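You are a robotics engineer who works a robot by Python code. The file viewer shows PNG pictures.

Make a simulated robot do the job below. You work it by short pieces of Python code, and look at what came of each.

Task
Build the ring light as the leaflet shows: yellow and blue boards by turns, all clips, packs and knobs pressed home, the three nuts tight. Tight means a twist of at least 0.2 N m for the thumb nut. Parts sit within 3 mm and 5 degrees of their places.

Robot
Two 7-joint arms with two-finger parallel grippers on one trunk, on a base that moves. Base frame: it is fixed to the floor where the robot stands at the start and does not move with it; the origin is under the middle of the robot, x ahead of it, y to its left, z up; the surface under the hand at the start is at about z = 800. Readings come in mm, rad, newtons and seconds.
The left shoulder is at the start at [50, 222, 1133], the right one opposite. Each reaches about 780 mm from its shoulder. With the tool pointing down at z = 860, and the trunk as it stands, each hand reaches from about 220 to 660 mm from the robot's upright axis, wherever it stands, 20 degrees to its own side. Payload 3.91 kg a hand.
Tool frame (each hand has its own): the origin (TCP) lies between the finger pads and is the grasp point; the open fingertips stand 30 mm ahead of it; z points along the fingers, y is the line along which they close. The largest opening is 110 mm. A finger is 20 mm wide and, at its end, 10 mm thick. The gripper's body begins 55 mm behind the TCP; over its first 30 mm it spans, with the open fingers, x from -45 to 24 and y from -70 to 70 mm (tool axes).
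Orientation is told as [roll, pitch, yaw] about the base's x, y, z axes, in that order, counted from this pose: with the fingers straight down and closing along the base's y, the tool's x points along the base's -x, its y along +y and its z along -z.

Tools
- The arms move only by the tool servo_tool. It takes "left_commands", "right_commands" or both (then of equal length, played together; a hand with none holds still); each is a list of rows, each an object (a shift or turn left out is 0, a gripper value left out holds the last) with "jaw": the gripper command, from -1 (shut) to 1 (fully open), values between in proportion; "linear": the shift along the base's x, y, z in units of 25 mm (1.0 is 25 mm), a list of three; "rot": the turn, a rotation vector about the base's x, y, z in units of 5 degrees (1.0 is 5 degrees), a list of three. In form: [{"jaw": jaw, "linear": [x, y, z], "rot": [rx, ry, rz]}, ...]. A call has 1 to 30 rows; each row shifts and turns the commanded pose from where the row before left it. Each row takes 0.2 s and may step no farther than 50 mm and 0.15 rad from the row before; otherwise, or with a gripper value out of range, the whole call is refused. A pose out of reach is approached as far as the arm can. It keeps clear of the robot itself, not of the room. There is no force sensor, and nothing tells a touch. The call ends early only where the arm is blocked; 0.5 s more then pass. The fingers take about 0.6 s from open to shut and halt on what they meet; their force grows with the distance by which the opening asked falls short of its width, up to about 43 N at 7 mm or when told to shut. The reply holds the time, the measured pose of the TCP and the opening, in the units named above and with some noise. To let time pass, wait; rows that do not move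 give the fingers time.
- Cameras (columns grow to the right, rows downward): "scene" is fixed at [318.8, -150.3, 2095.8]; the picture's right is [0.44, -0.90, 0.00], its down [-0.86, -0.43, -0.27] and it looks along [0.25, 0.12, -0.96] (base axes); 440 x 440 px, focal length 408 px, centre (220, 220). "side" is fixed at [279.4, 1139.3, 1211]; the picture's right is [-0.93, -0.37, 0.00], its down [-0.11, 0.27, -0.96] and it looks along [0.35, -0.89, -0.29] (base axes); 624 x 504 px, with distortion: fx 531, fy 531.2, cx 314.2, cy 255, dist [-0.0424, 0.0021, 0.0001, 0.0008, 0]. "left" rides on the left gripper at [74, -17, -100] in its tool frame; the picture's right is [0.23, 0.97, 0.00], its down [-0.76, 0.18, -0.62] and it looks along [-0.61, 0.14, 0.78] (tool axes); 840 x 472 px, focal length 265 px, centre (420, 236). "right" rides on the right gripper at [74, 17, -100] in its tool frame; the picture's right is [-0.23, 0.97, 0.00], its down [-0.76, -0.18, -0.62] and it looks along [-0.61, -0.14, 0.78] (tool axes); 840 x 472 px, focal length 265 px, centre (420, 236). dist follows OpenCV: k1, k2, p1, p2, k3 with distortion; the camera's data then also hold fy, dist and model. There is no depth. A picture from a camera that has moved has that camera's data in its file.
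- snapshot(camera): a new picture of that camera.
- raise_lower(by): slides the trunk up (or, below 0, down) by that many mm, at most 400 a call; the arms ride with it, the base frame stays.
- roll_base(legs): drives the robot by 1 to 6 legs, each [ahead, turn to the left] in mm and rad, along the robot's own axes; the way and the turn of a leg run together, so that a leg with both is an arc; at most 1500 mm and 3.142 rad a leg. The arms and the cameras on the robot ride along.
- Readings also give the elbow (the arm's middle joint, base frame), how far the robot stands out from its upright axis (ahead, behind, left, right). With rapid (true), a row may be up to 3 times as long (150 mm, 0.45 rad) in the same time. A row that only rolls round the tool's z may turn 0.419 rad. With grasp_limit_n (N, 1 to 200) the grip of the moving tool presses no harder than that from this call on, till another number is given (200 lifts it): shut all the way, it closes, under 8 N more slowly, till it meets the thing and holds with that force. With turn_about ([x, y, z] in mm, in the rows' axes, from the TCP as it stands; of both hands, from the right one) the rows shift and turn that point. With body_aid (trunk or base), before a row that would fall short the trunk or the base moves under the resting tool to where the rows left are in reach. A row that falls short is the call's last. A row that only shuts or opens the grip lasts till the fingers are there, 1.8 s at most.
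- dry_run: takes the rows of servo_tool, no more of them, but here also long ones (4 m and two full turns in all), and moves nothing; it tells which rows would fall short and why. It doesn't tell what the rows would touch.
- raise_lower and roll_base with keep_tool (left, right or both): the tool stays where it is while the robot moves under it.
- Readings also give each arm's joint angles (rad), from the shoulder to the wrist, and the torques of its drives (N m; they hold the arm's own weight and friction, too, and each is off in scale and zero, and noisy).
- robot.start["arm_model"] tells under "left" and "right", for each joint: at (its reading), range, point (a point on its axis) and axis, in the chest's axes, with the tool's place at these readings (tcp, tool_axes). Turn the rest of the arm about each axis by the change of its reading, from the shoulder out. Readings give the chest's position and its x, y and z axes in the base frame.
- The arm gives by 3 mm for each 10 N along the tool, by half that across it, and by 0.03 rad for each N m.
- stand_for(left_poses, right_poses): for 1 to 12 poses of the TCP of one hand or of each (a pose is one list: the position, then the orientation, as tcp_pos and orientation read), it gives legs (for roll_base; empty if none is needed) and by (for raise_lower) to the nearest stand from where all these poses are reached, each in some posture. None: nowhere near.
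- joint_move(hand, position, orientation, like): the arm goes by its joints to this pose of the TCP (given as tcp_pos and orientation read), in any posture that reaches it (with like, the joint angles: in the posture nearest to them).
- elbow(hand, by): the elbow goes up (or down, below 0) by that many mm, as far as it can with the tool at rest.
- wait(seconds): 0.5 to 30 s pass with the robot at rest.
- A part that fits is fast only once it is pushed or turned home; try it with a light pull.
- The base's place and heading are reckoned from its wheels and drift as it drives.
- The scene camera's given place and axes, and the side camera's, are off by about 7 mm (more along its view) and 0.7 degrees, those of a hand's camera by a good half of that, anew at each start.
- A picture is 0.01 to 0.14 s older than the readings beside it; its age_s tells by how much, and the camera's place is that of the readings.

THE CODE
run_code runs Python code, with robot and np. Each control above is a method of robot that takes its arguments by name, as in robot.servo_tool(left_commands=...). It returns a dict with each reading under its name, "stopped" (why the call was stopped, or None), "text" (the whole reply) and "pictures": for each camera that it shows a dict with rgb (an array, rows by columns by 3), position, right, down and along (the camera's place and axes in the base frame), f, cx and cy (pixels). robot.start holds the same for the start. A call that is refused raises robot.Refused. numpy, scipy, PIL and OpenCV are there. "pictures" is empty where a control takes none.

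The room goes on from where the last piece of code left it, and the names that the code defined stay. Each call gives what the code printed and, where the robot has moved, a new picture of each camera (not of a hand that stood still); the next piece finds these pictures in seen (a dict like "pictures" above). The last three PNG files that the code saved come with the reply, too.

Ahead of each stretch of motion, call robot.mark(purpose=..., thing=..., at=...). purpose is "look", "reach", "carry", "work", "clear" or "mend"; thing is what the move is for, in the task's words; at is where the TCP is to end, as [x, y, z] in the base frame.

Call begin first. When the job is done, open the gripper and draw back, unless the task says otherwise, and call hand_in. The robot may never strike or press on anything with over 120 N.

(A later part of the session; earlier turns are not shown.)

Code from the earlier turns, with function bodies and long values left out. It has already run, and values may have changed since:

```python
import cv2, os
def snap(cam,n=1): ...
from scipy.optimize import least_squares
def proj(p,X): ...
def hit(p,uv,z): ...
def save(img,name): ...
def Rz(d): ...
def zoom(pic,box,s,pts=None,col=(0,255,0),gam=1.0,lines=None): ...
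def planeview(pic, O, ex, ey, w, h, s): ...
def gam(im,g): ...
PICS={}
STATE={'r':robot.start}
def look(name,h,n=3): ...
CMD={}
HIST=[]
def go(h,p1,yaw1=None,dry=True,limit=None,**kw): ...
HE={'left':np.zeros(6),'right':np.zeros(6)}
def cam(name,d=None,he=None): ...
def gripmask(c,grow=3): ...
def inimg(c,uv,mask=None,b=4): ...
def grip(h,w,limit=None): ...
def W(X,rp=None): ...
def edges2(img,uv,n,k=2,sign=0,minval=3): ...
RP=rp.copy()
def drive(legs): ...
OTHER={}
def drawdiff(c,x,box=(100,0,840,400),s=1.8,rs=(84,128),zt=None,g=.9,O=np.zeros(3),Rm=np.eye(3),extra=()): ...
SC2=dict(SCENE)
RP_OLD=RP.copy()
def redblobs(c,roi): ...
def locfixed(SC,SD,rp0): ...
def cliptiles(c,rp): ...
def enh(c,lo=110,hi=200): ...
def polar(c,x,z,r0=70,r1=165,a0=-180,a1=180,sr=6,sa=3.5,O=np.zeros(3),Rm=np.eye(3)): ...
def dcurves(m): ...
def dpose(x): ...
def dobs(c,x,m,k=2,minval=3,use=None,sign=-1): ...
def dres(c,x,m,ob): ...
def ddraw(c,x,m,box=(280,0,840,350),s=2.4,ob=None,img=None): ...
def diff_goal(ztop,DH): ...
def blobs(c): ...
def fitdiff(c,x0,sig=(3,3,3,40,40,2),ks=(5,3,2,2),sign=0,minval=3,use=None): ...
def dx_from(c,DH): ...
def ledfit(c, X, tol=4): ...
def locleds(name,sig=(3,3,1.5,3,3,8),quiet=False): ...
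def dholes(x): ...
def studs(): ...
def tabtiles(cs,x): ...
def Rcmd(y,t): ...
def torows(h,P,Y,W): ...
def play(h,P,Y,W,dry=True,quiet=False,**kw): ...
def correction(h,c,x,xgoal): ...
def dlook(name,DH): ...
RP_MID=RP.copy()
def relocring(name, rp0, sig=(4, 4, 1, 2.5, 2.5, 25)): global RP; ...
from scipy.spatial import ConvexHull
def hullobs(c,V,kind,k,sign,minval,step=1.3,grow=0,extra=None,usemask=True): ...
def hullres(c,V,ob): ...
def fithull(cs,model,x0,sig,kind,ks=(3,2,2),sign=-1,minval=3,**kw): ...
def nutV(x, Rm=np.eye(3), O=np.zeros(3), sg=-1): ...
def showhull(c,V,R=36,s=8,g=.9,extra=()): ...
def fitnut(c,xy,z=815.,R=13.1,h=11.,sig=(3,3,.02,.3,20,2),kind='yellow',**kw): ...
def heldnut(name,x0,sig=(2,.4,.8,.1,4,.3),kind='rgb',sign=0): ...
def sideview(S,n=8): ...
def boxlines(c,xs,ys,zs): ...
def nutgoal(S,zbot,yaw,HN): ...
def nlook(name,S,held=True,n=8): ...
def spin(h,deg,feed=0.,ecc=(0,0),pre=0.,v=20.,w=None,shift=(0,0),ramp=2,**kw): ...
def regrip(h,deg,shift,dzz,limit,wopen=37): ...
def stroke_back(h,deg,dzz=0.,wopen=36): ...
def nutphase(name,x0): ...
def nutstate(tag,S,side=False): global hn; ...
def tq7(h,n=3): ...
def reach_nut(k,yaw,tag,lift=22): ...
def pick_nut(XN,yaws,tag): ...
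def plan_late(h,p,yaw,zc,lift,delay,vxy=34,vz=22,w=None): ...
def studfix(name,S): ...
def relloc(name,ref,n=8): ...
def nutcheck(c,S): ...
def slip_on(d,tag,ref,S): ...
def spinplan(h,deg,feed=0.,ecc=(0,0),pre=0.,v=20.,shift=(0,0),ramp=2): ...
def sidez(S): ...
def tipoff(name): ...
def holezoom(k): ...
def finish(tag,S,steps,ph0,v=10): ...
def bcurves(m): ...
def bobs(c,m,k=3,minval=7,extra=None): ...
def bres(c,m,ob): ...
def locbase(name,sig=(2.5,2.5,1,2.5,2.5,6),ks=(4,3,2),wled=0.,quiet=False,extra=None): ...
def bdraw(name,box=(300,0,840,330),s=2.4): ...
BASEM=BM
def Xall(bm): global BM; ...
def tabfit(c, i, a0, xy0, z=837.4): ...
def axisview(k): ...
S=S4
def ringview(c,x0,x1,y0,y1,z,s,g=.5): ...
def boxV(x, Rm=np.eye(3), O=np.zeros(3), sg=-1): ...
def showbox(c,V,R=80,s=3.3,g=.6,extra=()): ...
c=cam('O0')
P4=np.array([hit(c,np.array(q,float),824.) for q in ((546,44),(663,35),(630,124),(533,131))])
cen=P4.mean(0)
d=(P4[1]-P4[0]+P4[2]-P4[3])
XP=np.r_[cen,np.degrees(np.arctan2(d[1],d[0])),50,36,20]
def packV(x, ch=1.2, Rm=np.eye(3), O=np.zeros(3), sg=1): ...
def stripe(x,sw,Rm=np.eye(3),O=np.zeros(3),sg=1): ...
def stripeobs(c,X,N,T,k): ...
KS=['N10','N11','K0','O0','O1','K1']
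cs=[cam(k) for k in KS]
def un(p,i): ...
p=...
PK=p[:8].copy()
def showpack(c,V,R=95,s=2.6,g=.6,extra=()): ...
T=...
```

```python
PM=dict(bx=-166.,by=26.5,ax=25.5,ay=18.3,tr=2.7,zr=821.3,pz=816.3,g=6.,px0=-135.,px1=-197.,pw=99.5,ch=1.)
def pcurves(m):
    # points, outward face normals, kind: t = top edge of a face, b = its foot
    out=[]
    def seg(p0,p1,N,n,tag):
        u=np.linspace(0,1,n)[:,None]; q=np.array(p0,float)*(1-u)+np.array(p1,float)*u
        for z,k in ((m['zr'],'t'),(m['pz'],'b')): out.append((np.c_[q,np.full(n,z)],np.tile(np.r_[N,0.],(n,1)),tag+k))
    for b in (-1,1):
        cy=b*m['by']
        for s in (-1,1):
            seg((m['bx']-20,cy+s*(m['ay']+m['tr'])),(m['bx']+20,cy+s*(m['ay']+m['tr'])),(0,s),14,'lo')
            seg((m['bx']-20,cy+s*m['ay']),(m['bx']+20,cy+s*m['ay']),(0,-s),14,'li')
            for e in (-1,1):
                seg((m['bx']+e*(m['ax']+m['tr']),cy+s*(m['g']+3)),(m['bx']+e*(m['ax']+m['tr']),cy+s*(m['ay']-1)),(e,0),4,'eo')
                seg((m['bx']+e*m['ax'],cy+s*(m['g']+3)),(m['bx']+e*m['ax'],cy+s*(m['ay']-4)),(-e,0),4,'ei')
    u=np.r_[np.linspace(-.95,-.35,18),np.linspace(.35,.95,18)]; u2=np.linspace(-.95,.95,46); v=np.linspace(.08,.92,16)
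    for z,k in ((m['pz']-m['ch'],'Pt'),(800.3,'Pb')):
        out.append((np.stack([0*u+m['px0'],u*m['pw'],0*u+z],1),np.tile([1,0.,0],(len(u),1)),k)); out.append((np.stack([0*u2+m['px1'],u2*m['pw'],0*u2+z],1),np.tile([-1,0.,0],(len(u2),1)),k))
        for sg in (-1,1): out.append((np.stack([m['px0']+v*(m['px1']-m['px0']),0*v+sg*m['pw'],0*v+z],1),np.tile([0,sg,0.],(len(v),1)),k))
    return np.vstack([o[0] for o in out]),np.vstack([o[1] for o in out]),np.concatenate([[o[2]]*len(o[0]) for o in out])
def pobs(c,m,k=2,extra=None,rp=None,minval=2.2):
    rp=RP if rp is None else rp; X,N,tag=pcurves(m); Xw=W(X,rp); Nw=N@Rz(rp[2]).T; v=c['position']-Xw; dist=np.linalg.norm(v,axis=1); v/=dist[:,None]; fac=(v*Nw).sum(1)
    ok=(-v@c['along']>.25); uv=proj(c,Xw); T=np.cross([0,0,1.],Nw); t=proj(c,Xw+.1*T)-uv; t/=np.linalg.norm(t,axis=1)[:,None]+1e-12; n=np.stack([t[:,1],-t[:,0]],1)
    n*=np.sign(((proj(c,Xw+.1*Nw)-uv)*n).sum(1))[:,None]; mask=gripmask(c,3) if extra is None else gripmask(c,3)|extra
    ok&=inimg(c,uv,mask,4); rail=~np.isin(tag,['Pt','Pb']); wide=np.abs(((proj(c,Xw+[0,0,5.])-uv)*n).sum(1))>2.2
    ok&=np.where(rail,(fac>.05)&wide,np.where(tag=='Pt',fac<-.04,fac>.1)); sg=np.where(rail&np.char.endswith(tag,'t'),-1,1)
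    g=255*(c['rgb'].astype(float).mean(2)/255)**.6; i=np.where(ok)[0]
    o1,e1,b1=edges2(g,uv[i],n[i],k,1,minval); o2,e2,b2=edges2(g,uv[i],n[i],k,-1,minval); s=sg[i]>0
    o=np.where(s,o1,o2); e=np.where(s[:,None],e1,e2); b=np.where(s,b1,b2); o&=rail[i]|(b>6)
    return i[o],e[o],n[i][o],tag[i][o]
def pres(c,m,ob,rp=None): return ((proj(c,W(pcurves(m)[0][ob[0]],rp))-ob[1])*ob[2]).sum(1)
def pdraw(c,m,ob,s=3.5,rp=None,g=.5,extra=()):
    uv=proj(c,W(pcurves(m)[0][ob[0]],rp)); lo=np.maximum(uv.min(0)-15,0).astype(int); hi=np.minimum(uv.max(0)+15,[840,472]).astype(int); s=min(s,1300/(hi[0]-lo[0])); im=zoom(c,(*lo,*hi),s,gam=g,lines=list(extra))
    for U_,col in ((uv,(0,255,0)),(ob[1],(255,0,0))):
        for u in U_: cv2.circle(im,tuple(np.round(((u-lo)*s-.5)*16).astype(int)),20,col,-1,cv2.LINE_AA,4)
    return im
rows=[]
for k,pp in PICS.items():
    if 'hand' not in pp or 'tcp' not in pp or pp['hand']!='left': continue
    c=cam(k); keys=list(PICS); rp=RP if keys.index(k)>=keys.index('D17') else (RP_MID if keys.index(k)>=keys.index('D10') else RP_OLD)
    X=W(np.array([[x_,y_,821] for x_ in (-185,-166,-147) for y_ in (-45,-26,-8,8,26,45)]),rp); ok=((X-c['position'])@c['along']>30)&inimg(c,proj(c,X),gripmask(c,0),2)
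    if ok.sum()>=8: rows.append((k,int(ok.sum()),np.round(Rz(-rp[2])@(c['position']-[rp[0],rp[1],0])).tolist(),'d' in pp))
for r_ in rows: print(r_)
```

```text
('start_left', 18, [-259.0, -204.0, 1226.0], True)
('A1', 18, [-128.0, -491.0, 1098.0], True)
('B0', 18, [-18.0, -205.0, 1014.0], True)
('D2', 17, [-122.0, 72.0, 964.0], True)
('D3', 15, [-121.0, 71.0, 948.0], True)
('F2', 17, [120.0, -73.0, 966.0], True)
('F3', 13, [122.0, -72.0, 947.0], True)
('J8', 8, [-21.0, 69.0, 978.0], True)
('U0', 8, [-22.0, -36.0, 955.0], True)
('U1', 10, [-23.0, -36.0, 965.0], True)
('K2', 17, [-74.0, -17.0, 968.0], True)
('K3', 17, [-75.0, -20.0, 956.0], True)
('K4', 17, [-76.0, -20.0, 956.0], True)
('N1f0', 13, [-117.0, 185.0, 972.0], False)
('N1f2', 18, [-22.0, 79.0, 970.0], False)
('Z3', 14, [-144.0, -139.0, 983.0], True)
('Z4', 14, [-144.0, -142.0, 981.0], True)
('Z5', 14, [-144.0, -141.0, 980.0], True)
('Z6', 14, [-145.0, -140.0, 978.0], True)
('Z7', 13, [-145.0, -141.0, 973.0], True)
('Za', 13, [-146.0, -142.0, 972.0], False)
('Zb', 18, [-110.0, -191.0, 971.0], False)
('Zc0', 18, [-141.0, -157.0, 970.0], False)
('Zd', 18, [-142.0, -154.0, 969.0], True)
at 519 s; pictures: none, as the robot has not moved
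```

```python
keys_=list(PICS); rpof=lambda k: RP if keys_.index(k)>=keys_.index('D17') else (RP_MID if keys_.index(k)>=keys_.index('D10') else RP_OLD)
KS=['D2','D3','K2','K3','Z3','Z6','Zb','Zd','N1f0']; ds={k:PICS[k].get('d',np.zeros(6)).copy() for k in KS}
for k in ('Z3','Z6','Zd','Zb'): ds[k]=np.array([.7,1,0,0,0,0.])
d0={k:v.copy() for k,v in ds.items()}; mk=['bx','by','ax','ay','tr','zr','px0','px1','pw']; m=dict(PM); sgm=np.array([2,2,1,1,.6,1.5,1,1,1.])
for it,kk in enumerate((4,3,2,1.5)):
    ob={k:pobs(cam(k,ds[k]),m,kk,rp=rpof(k)) for k in KS}
    def un(p): mm=dict(m); mm.update(zip(mk,p[:len(mk)])); return mm,{k:p[len(mk)+6*i:len(mk)+6*i+6] for i,k in enumerate(KS)}
    def f(p):
        mm,dd=un(p); r=[np.repeat((p[:len(mk)]-[PM[q] for q in mk])/sgm,16)/4]
        for k in KS: r+=[pres(cam(k,dd[k]),mm,ob[k],rpof(k))/.4,np.repeat((dd[k]-d0[k])/((.5,.5,.5,1.5,1.5,2) if k[0] in 'DK' else (1.5,1.5,.8,2,2,5)),16)/4]
        return np.concatenate(r)
    s=least_squares(f,np.r_[[m[q] for q in mk],np.concatenate([ds[k] for k in KS])],loss='cauchy'); m,ds=un(s.x)
print({k:round(float(v),2) for k,v in m.items()})
for k in KS:
    r=pres(cam(k,ds[k]),m,ob[k],rpof(k)); print(k,ds[k]-d0[k],{str(t):(int((ob[k][3]==t).sum()),round(float(np.median(r[ob[k][3]==t])),2)) for t in sorted(set(ob[k][3]))})
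for k,fn in (('Zd','a.png'),('D3','b.png'),('K3','c.png')): save(pdraw(cam(k,ds[k]),m,ob[k],rp=rpof(k),s=5),fn)
```

```text
{'bx': -166.96, 'by': 26.98, 'ax': 26.35, 'ay': 19.22, 'tr': 1.22, 'zr': 819.27, 'pz': 816.3, 'g': 6.0, 'px0': -134.65, 'px1': -197.62, 'pw': 99.32, 'ch': 1.0}
D2 [-0.52 -0.86  0.06 -0.49  0.23 -1.33] {'Pt': (36, -0.01), 'eib': (10, -0.79), 'eit': (16, -0.0), 'lib': (26, 0.04), 'lit': (26, -0.05), 'lob': (14, 0.01), 'lot': (14, -0.04)}
D3 [-0.46 -0.72 -0.03 -0.17 -0.21 -1.3 ] {'Pt': (30, -0.03), 'eib': (5, -1.3), 'eit': (16, -0.02), 'lib': (22, 0.1), 'lit': (22, -0.08), 'lob': (27, -0.35), 'lot': (27, 0.15)}
K2 [ 0.53 -0.25  0.82 -0.04  0.51 -2.29] {'Pb': (1, 0.04), 'Pt': (41, 0.05), 'eib': (16, 0.39), 'eit': (16, -0.24), 'eob': (15, -0.06), 'eot': (14, 0.13), 'lib': (25, -0.17), 'lit': (25, 0.16)}
K3 [ 0.54 -0.14  0.86  0.06  0.49 -1.67] {'Pb': (3, 0.03), 'Pt': (45, 0.1), 'eib': (16, 0.32), 'eit': (16, 0.05), 'eob': (14, 0.03), 'eot': (15, -0.07), 'lib': (26, -0.16), 'lit': (25, 0.11)}
Z3 [-1.77  1.46 -0.46  0.82 -0.58 -1.01] {'Pb': (7, -0.03), 'Pt': (28, 0.02), 'lib': (26, -0.3), 'lit': (26, 0.17), 'lob': (21, -0.07), 'lot': (21, 0.05)}
Z6 [ 0.15 -0.16 -0.96  0.38 -1.86 -0.99] {'Pb': (7, -0.03), 'Pt': (9, 0.03), 'lib': (25, -0.08), 'lit': (24, 0.14), 'lob': (20, -0.13), 'lot': (20, 0.04)}
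Zb [-0.05 -0.18 -1.13  0.56  0.15  7.87] {'Pb': (17, -0.04), 'Pt': (49, -0.02), 'eib': (10, -0.26), 'eit': (13, -0.12), 'lib': (28, 0.29), 'lit': (28, -0.22), 'lob': (28, 0.26), 'lot': (28, -0.23)}
Zd [-0.18 -0.31 -0.9   0.31  0.4   2.31] {'Pb': (10, -0.05), 'Pt': (38, -0.01), 'eib': (3, 1.28), 'eit': (16, -0.05), 'lib': (28, -0.15), 'lit': (28, 0.05), 'lob': (28, 0.09), 'lot': (28, 0.01)}
N1f0 [ 0.79  0.84 -0.6   2.26  0.53  6.91] {'Pb': (16, -0.01), 'Pt': (46, 0.05), 'eib': (6, -0.42), 'eit': (16, 0.18), 'lib': (16, 0.19), 'lit': (16, -0.14), 'lob': (28, 0.15), 'lot': (27, -0.16)}
at 519 s; pictures: a.png, b.png, c.png
```

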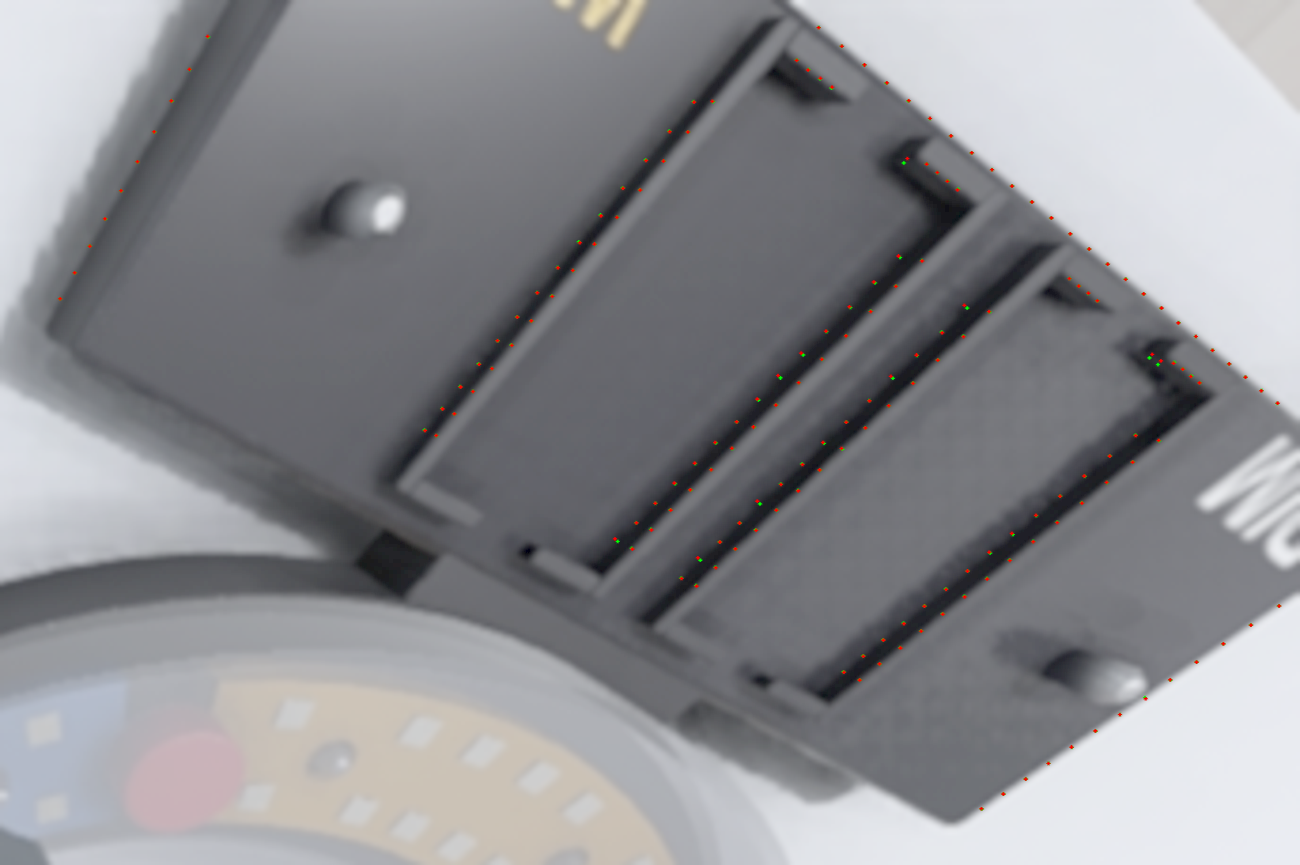

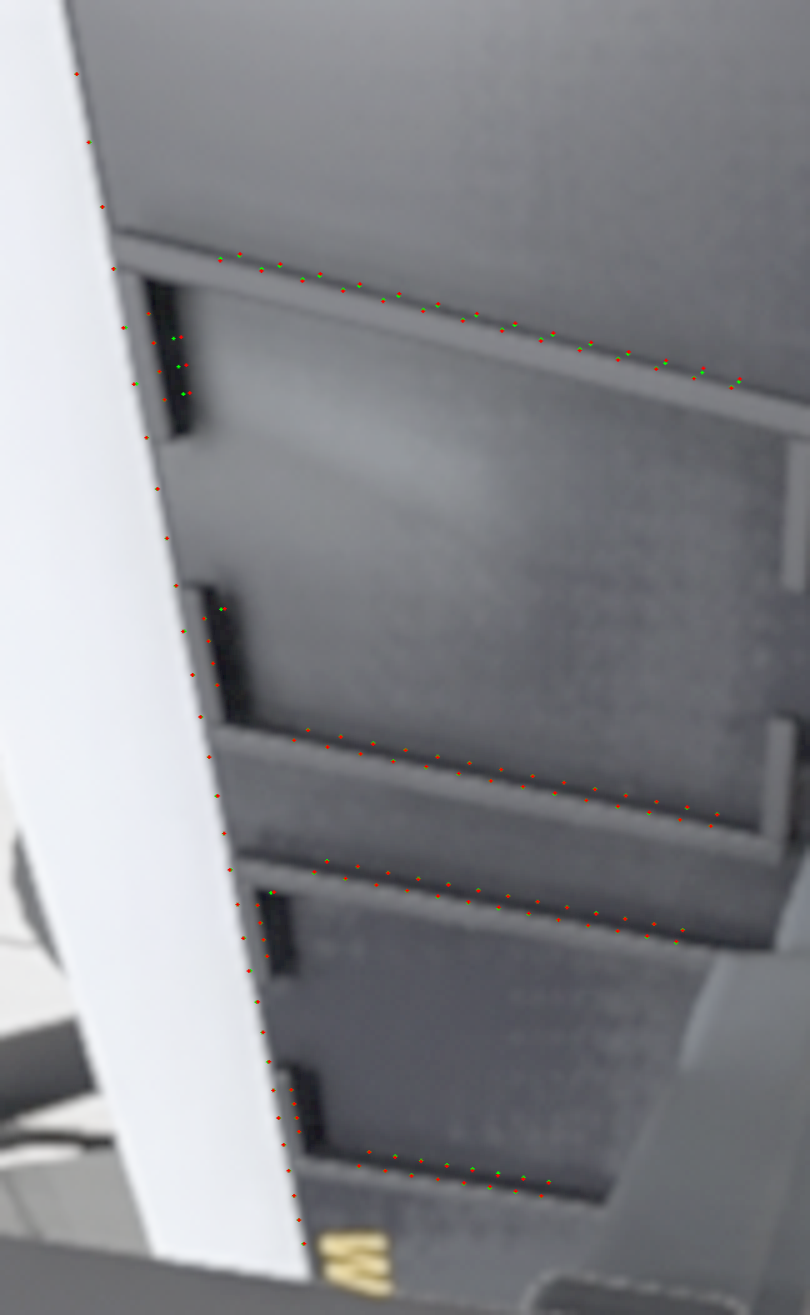

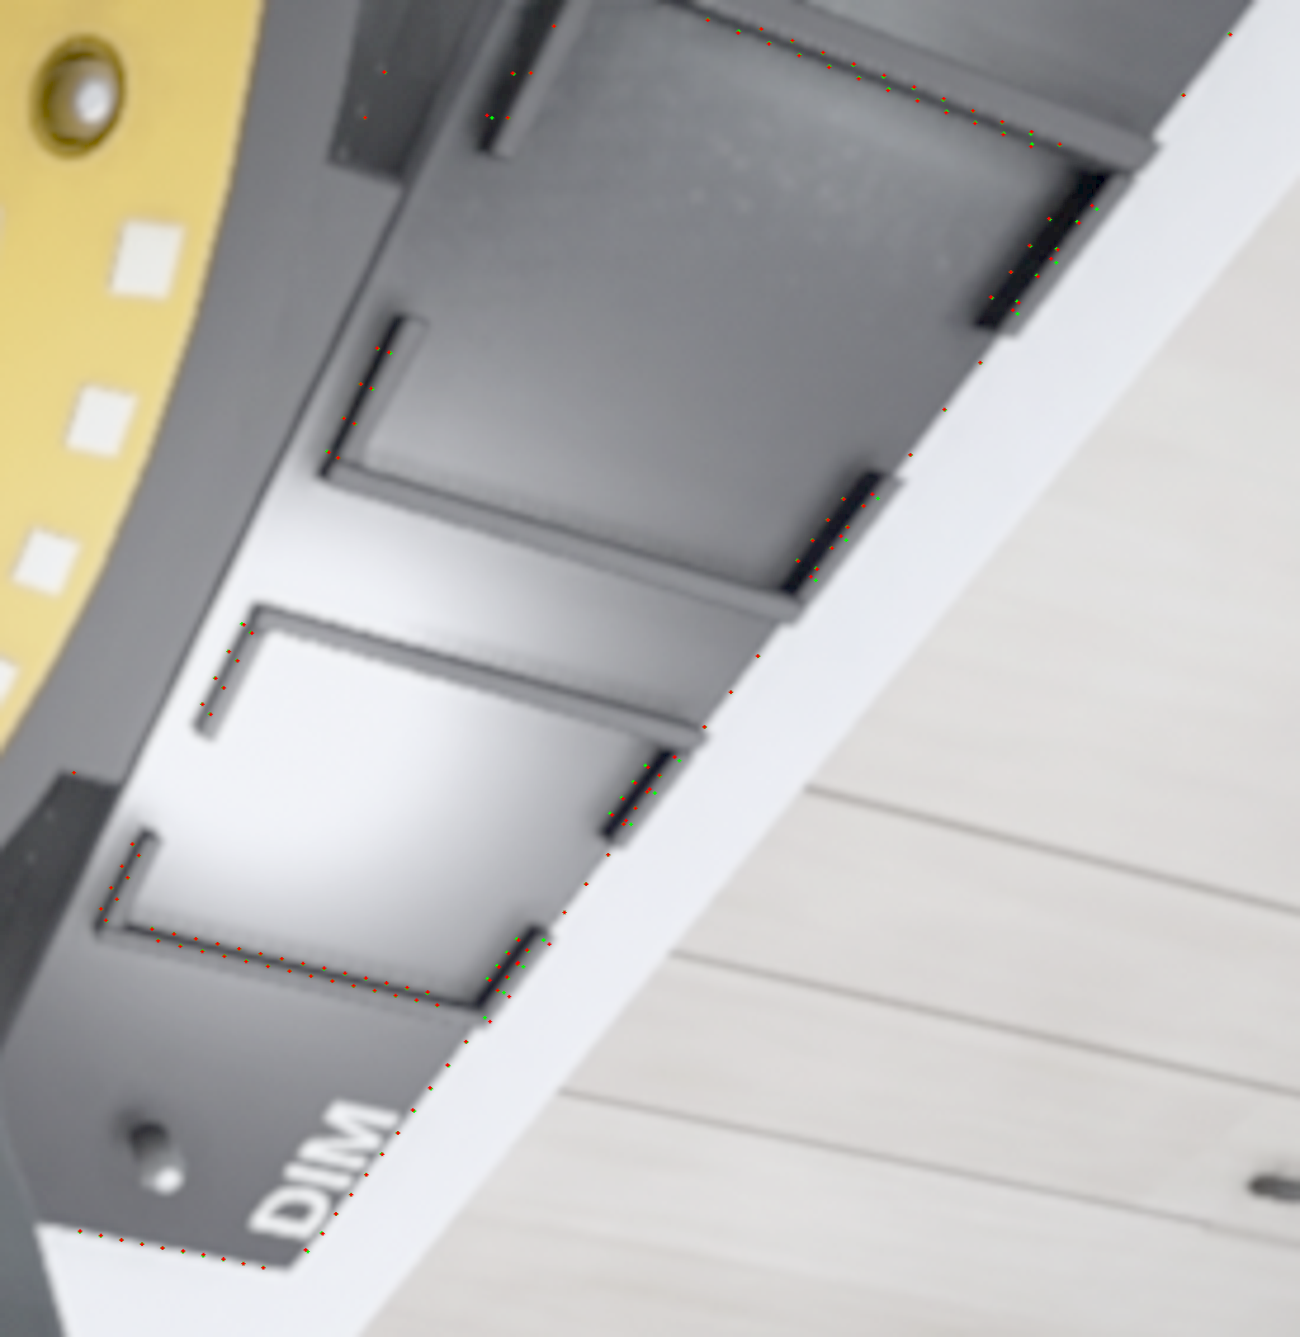

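```python
PM=dict(m); print(PM,PK,RP,HE,OTHER)
sc=snap('scene',3); sd=snap('side',3)
save(zoom(sc,(0,0,440,440),2.2),'a.png'); save(zoom(sd,(0,0,624,504),1.6),'b.png')
```

```text
{'bx': np.float64(-166.95556284718052), 'by': np.float64(26.980267035739274), 'ax': np.float64(26.346295680333363), 'ay': np.float64(19.21997248023627), 'tr': np.float64(1.2189785505929809), 'zr': np.float64(819.2736379000138), 'pz': 816.3, 'g': 6.0, 'px0': np.float64(-134.64764710581693), 'px1': np.float64(-197.61941490662406), 'pw': np.float64(99.32239948730171), 'ch': 1.0} [ 547.14 -212.78   -4.71   50.32   36.28   20.7     1.77   12.38] [594.84 222.97  -2.75] {'left': array([-3.14,  1.23,  0.83, -2.93,  1.07, -3.27]), 'right': array([0., 0., 0., 0., 0., 0.])} {}
at 519 s; pictures: a.png, b.png
```

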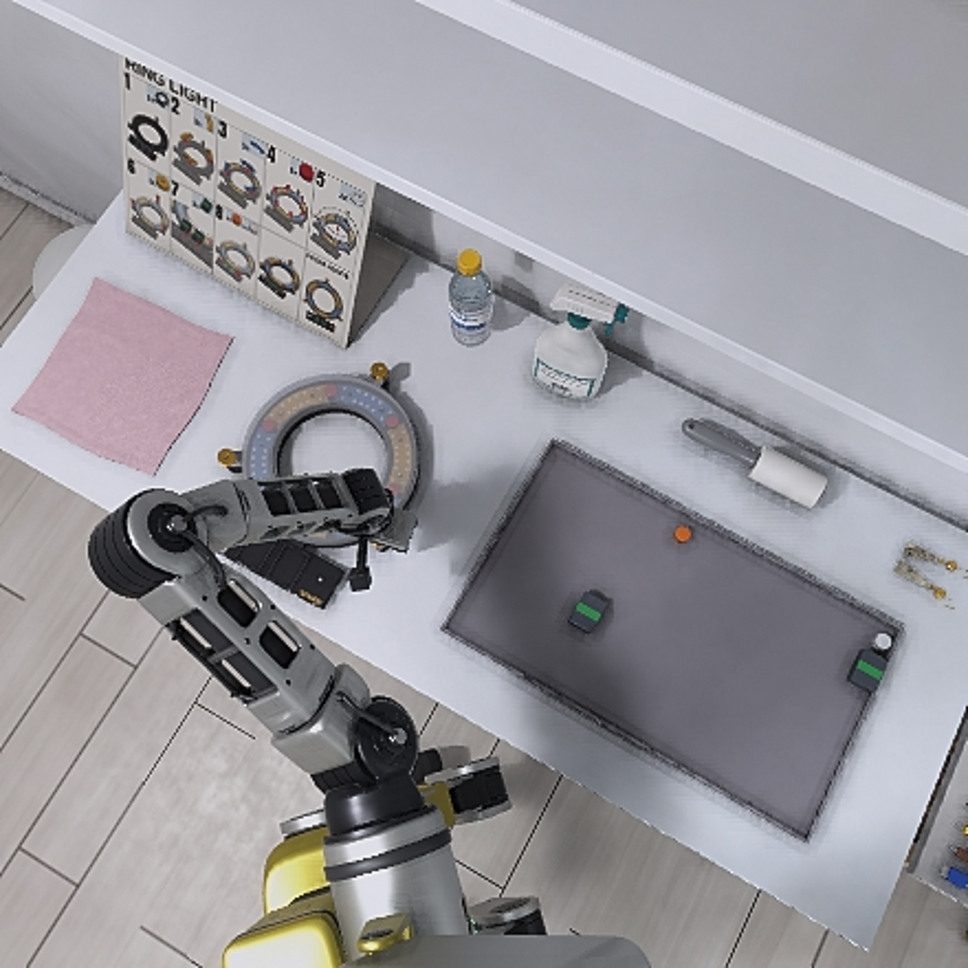

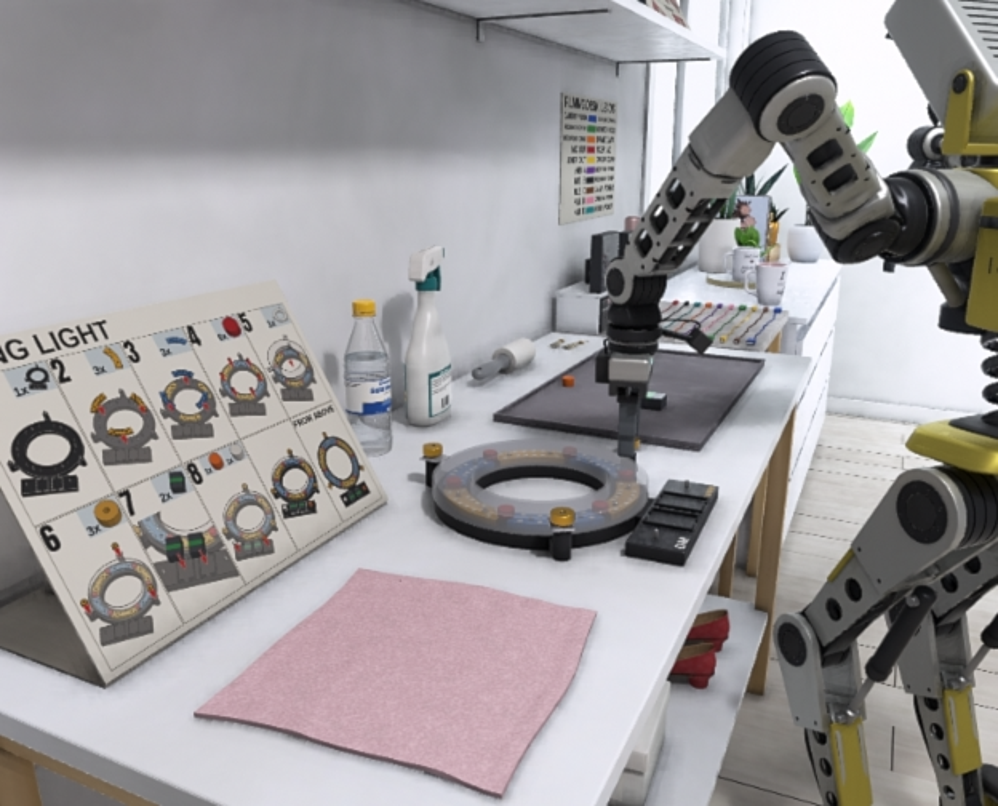

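```python
print(BASEM if 'BASEM' in globals() else None)
print([n for n in PICS][-30:])
r=STATE['r']; print({k:r[k] for k in r if k not in ('pictures','text')})
bay=lambda s: W([PM['bx'],s*PM['by'],816.3])
print(bay(-1),bay(1),W([-162.3,77.8,825.8]),W([-162.3,-77.8,825.8]))
```

```text
{'ri': 82.0, 'ro': 130.0, 'zt': 800.3, 'px0': np.float64(-134.653066179386), 'px1': np.float64(-197.48130952708874), 'pw': np.float64(99.12917789546752), 'pz': np.float64(814.909334728965), 'rp': 9.2}
['N1i', 'O0', 'O1', 'O2', 'O3', 'O4', 'O5', 'O6', 'O70', 'O71', 'O8', 'O80', 'O81', 'O9', 'O90', 'Z0', 'Z1', 'Z2', 'Z3', 'Z4', 'Z5', 'Z6', 'Z7', 'Z8', 'Z90', 'Z91', 'Za', 'Zb', 'Zc0', 'Zd']
{'stopped': None, 'time_s': 519.1, 'left_tcp_pos': [514.6, 98.5, 870.2], 'left_orientation': [-0.003, 0.0, 0.127], 'left_grip_width': 51.6, 'left_joint angles': [0.728, 2.339, -1.592, 2.227, -1.452, 0.716, -2.337], 'left_joint torques': [-0.61, 7.76, 3.38, -1.18, 0.13, 0.02, 0.06], 'left_elbow': [351.4, 203.0, 1275.2], 'right_tcp_pos': [142.7, -550.0, 1040.7], 'right_orientation': [0.0, 0.001, -0.851], 'right_grip_width': 110.0, 'right_joint angles': [1.372, 0.895, -0.965, 2.15, -1.422, 2.014, -1.892], 'right_joint torques': [14.06, -0.14, 3.4, -0.97, -0.18, 0.24, 0.15], 'right_elbow': [-105.7, -632.1, 1102.9], "left joints allow a turn about the tool's z of": [0.698, -6.283], 'trunk travel left (down, up)': [-375.0, 108.0], 'robot x, y, heading': [68.3, -152.4, -0.85], 'stands out': [393.0, 293.0, 553.0, 513.0], 'chest position': [67.2, -152.2, 1132.8], 'chest axes': [[0.6601, -0.7512, 0.0], [0.7512, 0.6601, 0.0001], [-0.0001, 0.0, 1.0]]}
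[426.78 204.04 816.3 ] [429.37 257.93 816.3 ] [436.46 308.47 825.8 ] [428.99 153.05 825.8 ]
at 519 s; pictures: none, as the robot has not moved
```

```python
h='left'
B1=bay(-1)
# dry run of the whole chain
P=np.array([[516.7,102.5,905],[548,-210,905],[548,-210,843],[548,-210,905],[B1[0]+1,B1[1]+4,905],[B1[0]+1,B1[1]+4,845]]); Y=np.array([6.6,-5,-5,-5,-3,-3]); 
print(robot.dry_run(left_commands=torows(h,P,Y,np.full(6,52.)))['text'])
```

```text
left hand would fall short: row 5, 6 (row 5: joint 2 at its end (1 is at the shoulder); short by 112.0 mm and 0.0 rad; another posture of the arm reaches the last pose; with body_aid the robot looks for a place from which the rows are in reach)
at 519 s; pictures: scene, side
```

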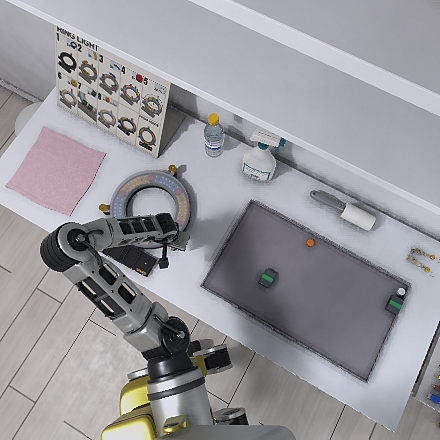

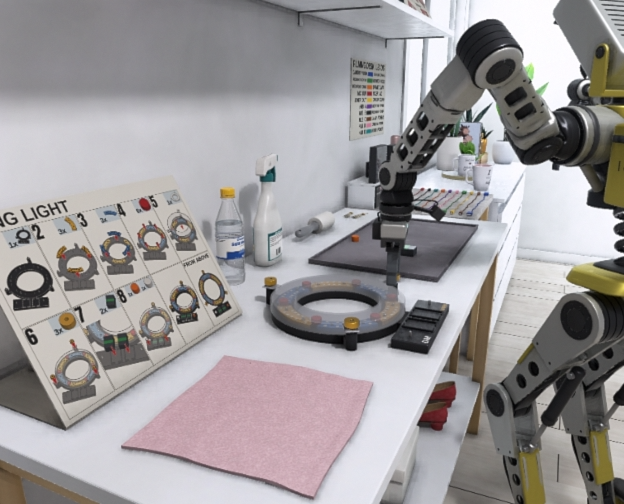

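```python
am=robot.start['arm_model']; print(type(am['left']), am['left'] if not isinstance(am['left'],dict) else {k:am['left'][k] for k in am['left']})
def dr(h,pts,w=52.):
    P=np.array([p[:3] for p in pts],float); Y=np.array([p[3] for p in pts],float)
    t=robot.dry_run(**{h+'_commands':torows(h,P,Y,np.full(len(P),w))})['text']; return t
b=[B1[0]+1,B1[1]+4]
print(1,dr('left',[[516.7,102.5,905,6.6],[*b,905,-3],[*b,845,-3]]))
print(2,dr('left',[[516.7,102.5,905,6.6],[516.7,102.5,905,90],[*b,905,177],[*b,845,177]]))
print(3,dr('left',[[516.7,102.5,905,6.6],[548,-210,905,-5],[560,100,905,-3],[500,200,905,-3],[*b,905,-3],[*b,845,-3]]))
print(4,dr('left',[[516.7,102.5,905,6.6],[530,-50,905,90],[548,-210,905,175],[548,-210,843,175],[548,-210,905,175],[*b,905,177],[*b,845,177]]))
print(5,dr('left',[[516.7,102.5,905,6.6],[530,-50,905,90],[548,-210,905,175],[548,-210,843,175],[548,-210,905,175],[540,100,905,177],[*b,905,177],[*b,845,177]]))
```

```text
<class 'dict'> {'at': [1.91672, 0.48031, -1.38823, 1.70571, -1.20672, 1.85546, -1.83347], 'range': [[-1.15192, 2.96706], [-0.40143, 2.56563], [-2.56563, 2.56563], [0.03491, 2.51327], [-2.86234, 2.86234], [-2.00713, 2.00713], [-3.00197, 3.00197]], 'point': [[50.0, 157.8, 0.0], [50.0, 222.2, 0.0], [124.5, 263.5, 26.8], [305.6, 342.3, 96.0], [346.2, 263.7, 128.8], [395.2, 82.3, 183.9], [395.2, 82.3, 128.9]], 'axis': [[0.0, -1.0, 0.0], [-0.3391, 0.0, 0.9408], [-0.8343, -0.462, -0.3007], [0.4123, -0.161, -0.8967], [-0.2503, 0.9264, -0.2814], [0.9654, 0.2609, 0.0001], [-0.0002, 0.0005, 1.0]], 'slides': [False, False, False, False, False, False, False], 'tcp': [395.3, 82.2, -6.1], 'tool_axes': [[-1.0, -0.0012, -0.0002], [-0.0012, 1.0, -0.0005], [0.0002, -0.0005, -1.0]]}
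1 left hand would fall short: row 2, 3 (row 2: joint 2, 7 at its end (1 is at the shoulder); short by 64.0 mm and 0.07 rad; another posture of the arm reaches the last pose; with body_aid the robot looks for a place from which the rows are in reach)
2 every row is in reach
3 left hand would fall short: row 5, 6 (row 5: joint 2, 7 at its end (1 is at the shoulder); short by 70.0 mm and 0.0 rad; another posture of the arm reaches the last pose; with body_aid the robot looks for a place from which the rows are in reach)
4 left hand would fall short: row 6 (row 6: joint 2 at its end (1 is at the shoulder); short by 111.0 mm and 0.0 rad; another posture of the arm reaches the last pose; with body_aid the robot looks for a place from which the rows are in reach)
5 every row is in reach
at 519 s; pictures: scene, side
```

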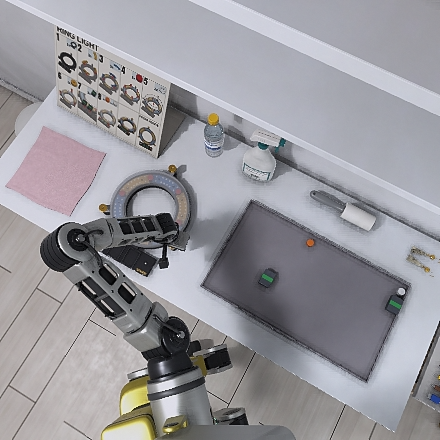

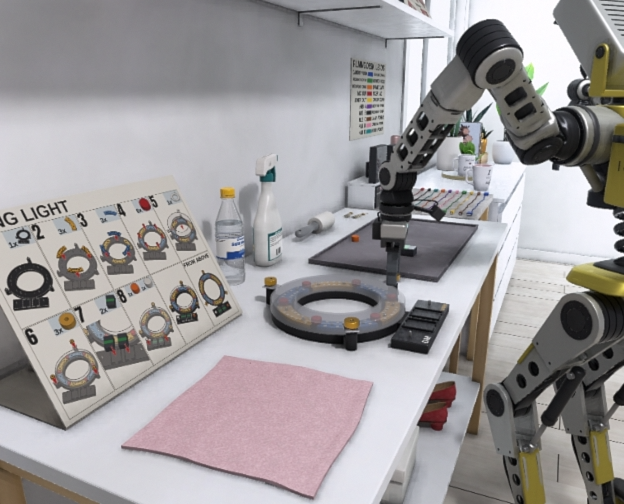

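```python
C=np.array([66.8,-151.8,0]); 
def back(pts,dth):
    return [[*(C+Rz(-dth)@(np.array(p[:3],float)-C)),p[3]-dth] for p in pts]
def sub(pts,n=3):
    out=[pts[0]]
    for a,b in zip(pts,pts[1:]):
        L=np.linalg.norm(np.array(a[:3])-b[:3]); k=n if L>200 else 1
        out+=[list(np.array(a,float)+(np.array(b,float)-a)*(i+1)/k) for i in range(k)]
    return out
B2=bay(1); KD=W([-162.3,77.8,825.8]); KW=W([-162.3,-77.8,825.8])
for hd in (54,58,62):
    dth=hd+48.7
    s1=sub([[547,-213,870,-4.7],[547,-213,841,-4.7],[547,-213,895,-4.7],[*B1[:2],895,-2.7],[*B1[:2],845,-2.7],[*B1[:2],895,-2.7],[641,-597,895,-180],[641,-597,845,-180],[641,-597,895,-180],[*B2[:2],895,-182.7],[*B2[:2],850,-182.7],[*B2[:2],895,-182.7]],4)
    print(hd,'A',len(s1),dr('right',back(s1,dth)))
    s2=sub([[547,-213,895,-90],[688,-605,895,-135],[688,-605,845,-135],[688,-605,895,-135],[*KD[:2],895,-135],[*KD[:2],845,-135],[*KD[:2],895,-135],[713,-292,895,-135],[713,-292,840,-135],[713,-292,895,-135],[*KW[:2],895,-92],[*KW[:2],845,-92]],4)
    print(hd,'B',len(s2),dr('right',back(s2,dth)))
```

```text
54 A 21 every row is in reach
54 B 24 every row is in reach
58 A 21 every row is in reach
58 B 24 every row is in reach
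62 A 21 every row is in reach
62 B 24 every row is in reach
at 519 s; pictures: scene, side
```

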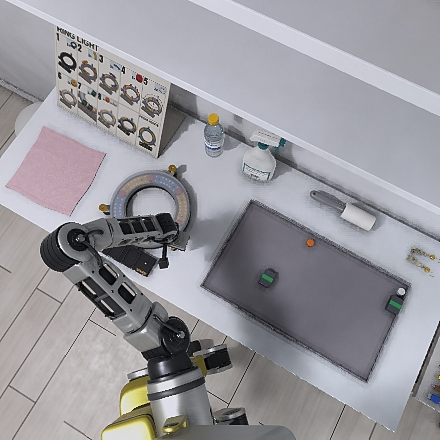

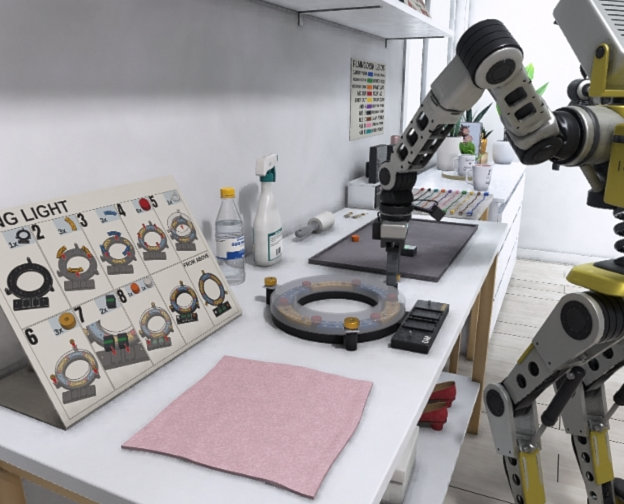

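```python
SC2['rgb']=snap('scene',2)['rgb']
a=np.radians(np.arange(0,361,5.))
L=[proj(SC2,np.stack([66.8+r*np.cos(a),-151.8+r*np.sin(a),0*a+z],1)) for r,z in ((560,0),(560,900))]
save(zoom(SC2,(0,0,440,440),2,lines=L),'a.png')
pr=look('R0','right',4); save(pr['rgb'],'b.png')
# stored left pictures that look back into the room
best=sorted([(cam(n)['along'][0]-.002*(cam(n)['position'][2]-900),n) for n in PICS if PICS[n].get('hand')=='left'])[:4]; print(best)
save(np.vstack([PICS[n]['rgb'] for _,n in best[:2]]),'c.png')
```

```text
R0 cam rel [  75.27   18.02 -100.82] rot dev mrad [-0.47 -1.11 -2.84]
[(np.float64(-0.7719942420899976), 'J8'), (np.float64(-0.7637862568105607), 'O9'), (np.float64(-0.7606647509131266), 'I2'), (np.float64(-0.7546844518185237), 'R5')]
at 519 s; pictures: a.png, b.png, c.png
```

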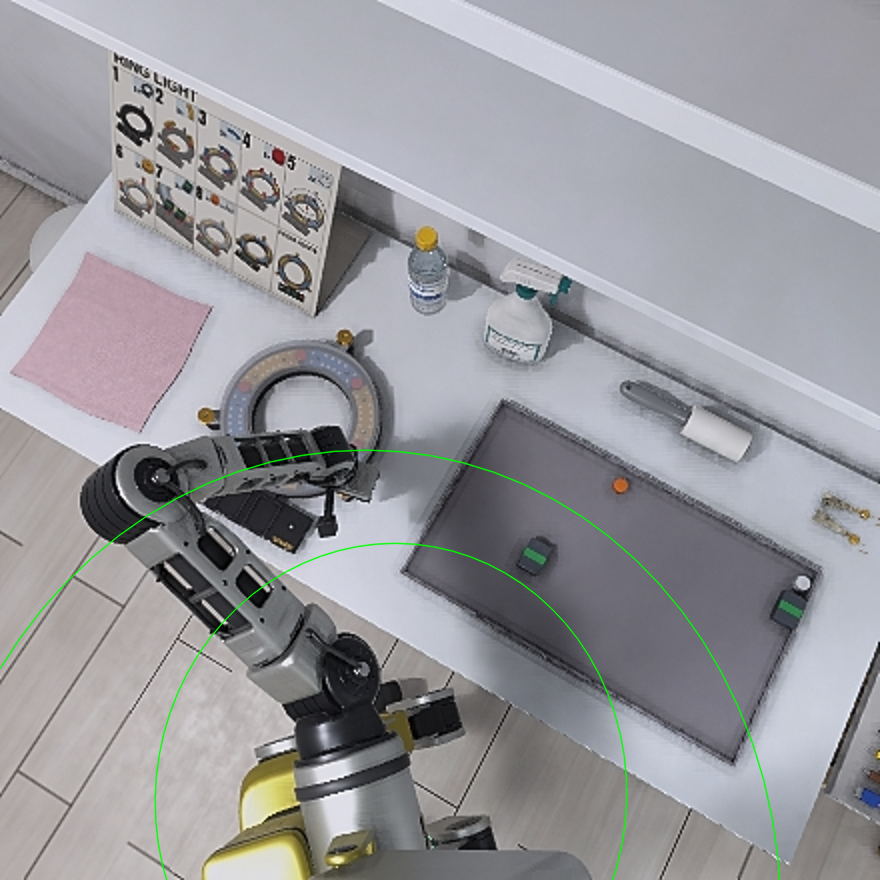

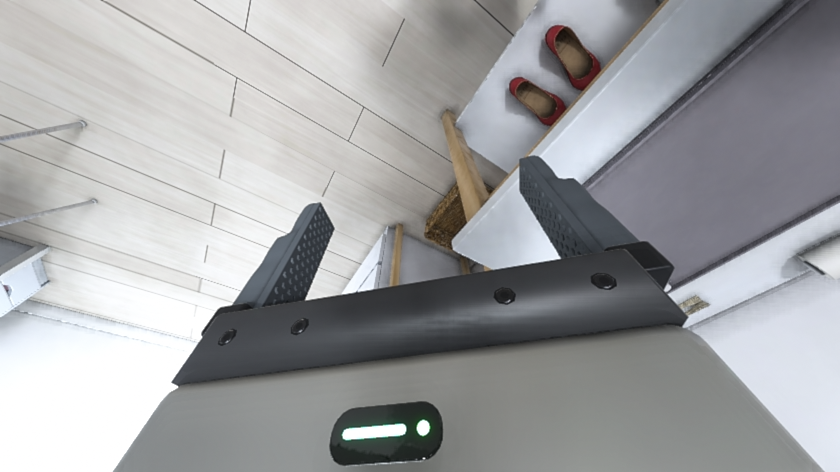

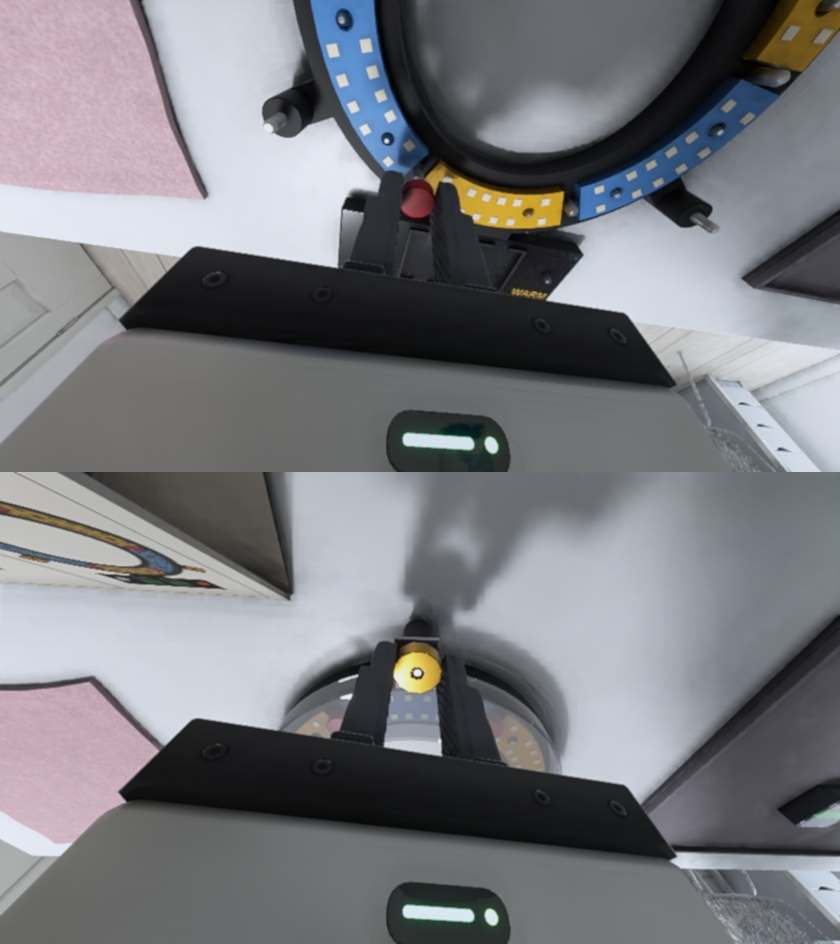

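```python
c=cam('R0'); print('chair feet',hit(c,np.array([83,123.]),0),hit(c,np.array([95,201.]),0))
h='left'
robot.mark(purpose='clear',thing='thumb nut',at=[470,50,985])
go(h,[472,54,987],CMD[h]['yaw'],zc=987,lift=26,drop=0,vz=26)
look('Ze',h,3)
save(PICS['Ze']['rgb'],'a.png')
```

```text
chair feet [ -965.32 -1411.82     0.  ] [ -996.15 -1848.11     0.  ]
left t=520.9 n=6 cmd [472.  54. 987.] 6.6 err [-3.3 -4.3 -4.3] mrad [-3. -0. 15.] w 51.6 q [ 1.19  2.56 -1.28  2.49 -1.32  1.36 -2.21] elb z 1228.4
Ze cam rel [ 73.44 -15.91 -99.85] rot dev mrad [-1.02 -1.94  0.6 ]
at 521 s; pictures: scene, left, side, a.png
```

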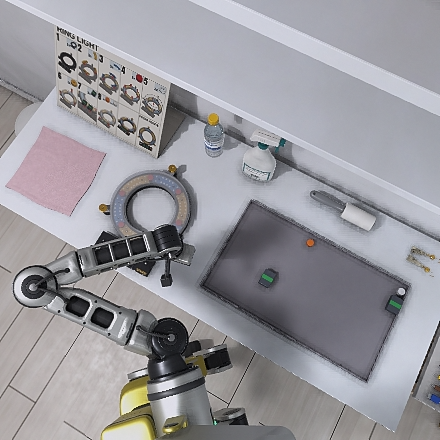

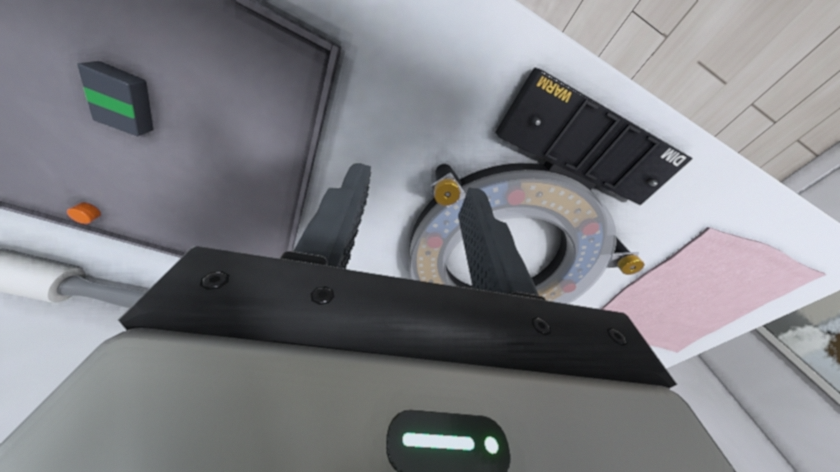

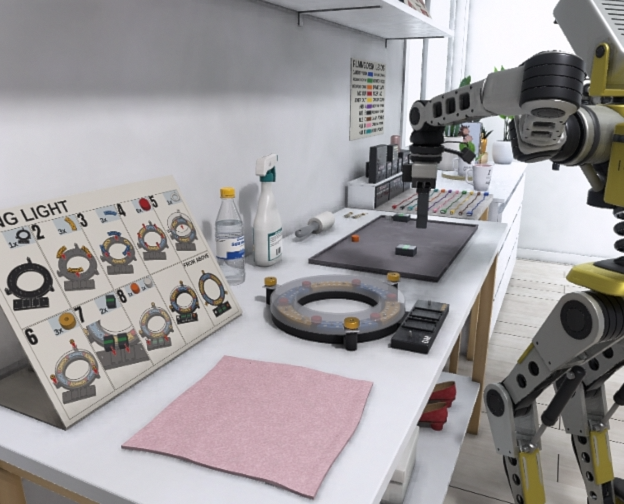

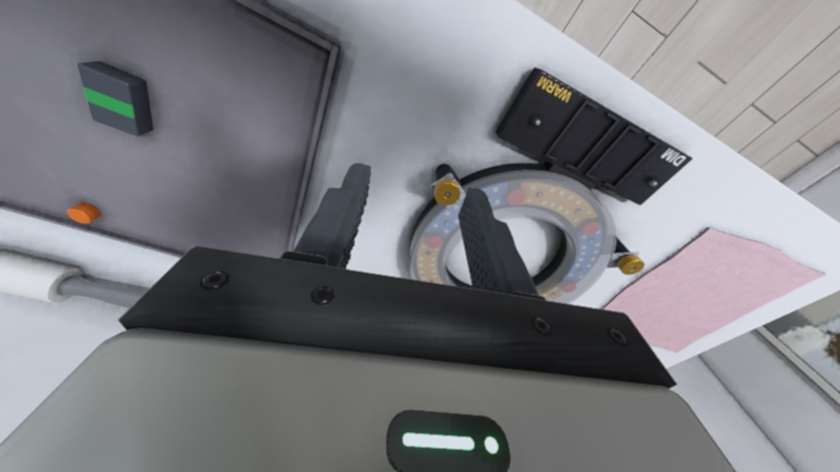

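```python
print(STATE['r']['stands out'],STATE['r']['left_elbow'])
PRE={'scene':snap('scene',4)['rgb'],'side':snap('side',4)['rgb']}
robot.mark(purpose='reach',thing='battery pack',at=[547,-213,841])
r=drive([[0,107.]])
print(r['text'][:600])
look('A0r','right',4)
save(PICS['A0r']['rgb'],'a.png')
```

```text
[393.0, 293.0, 487.0, 513.0] [256.3, 238.9, 1228.4]
base [  66.1  -151.7     1.07] [  65.8 -152.1 1133. ] stopped None t 525.7
left [-259.3  156.5  982.4] vs tracked [ 5.9 -3.4 -4.5] [ 4.26 -0.62 -2.18  0.42] yaw 116.4
right [ 413.9   53.1 1041.2] vs tracked [ 0.9   1.74 -0.8 ] [0. 0. 0. 0.] yaw 61.1
time_s: 525.7
left_tcp_pos: [-259.3, 156.5, 982.4]
left_orientation: [-0.002, -0.001, 2.041]
left_grip_width: 51.6
left_joint angles: [1.203, 2.559, -1.286, 2.489, -1.321, 1.372, -2.215]
left_joint torques: [-2.7, 2.05, 3.89, -2.28, 0.11, 0.05, 0.14]
left_elbow: [-367.6, -105.8, 1224.8]
right_tcp_pos: [413.9, 53.1, 1041.2]
right_orientation: [0.0, 0.001, 1.065]
right_grip_width: 110.0
right_joint angles: [1.372, 0.894, -0.965, 2.149, -1.424, 2.014, -1.892]
right_joint torques: [14.13, 0.59, 3.48, -0.94, -0.18, 0.26, 0.15]
right_elbow: [572.7, -150.5, 1109.0]
trunk travel left (down, up): [-375
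A0r cam rel [  73.13   16.48 -100.53] rot dev mrad [ 0.23 -1.41 -1.02]
at 526 s; pictures: scene, right, left, side, a.png
```

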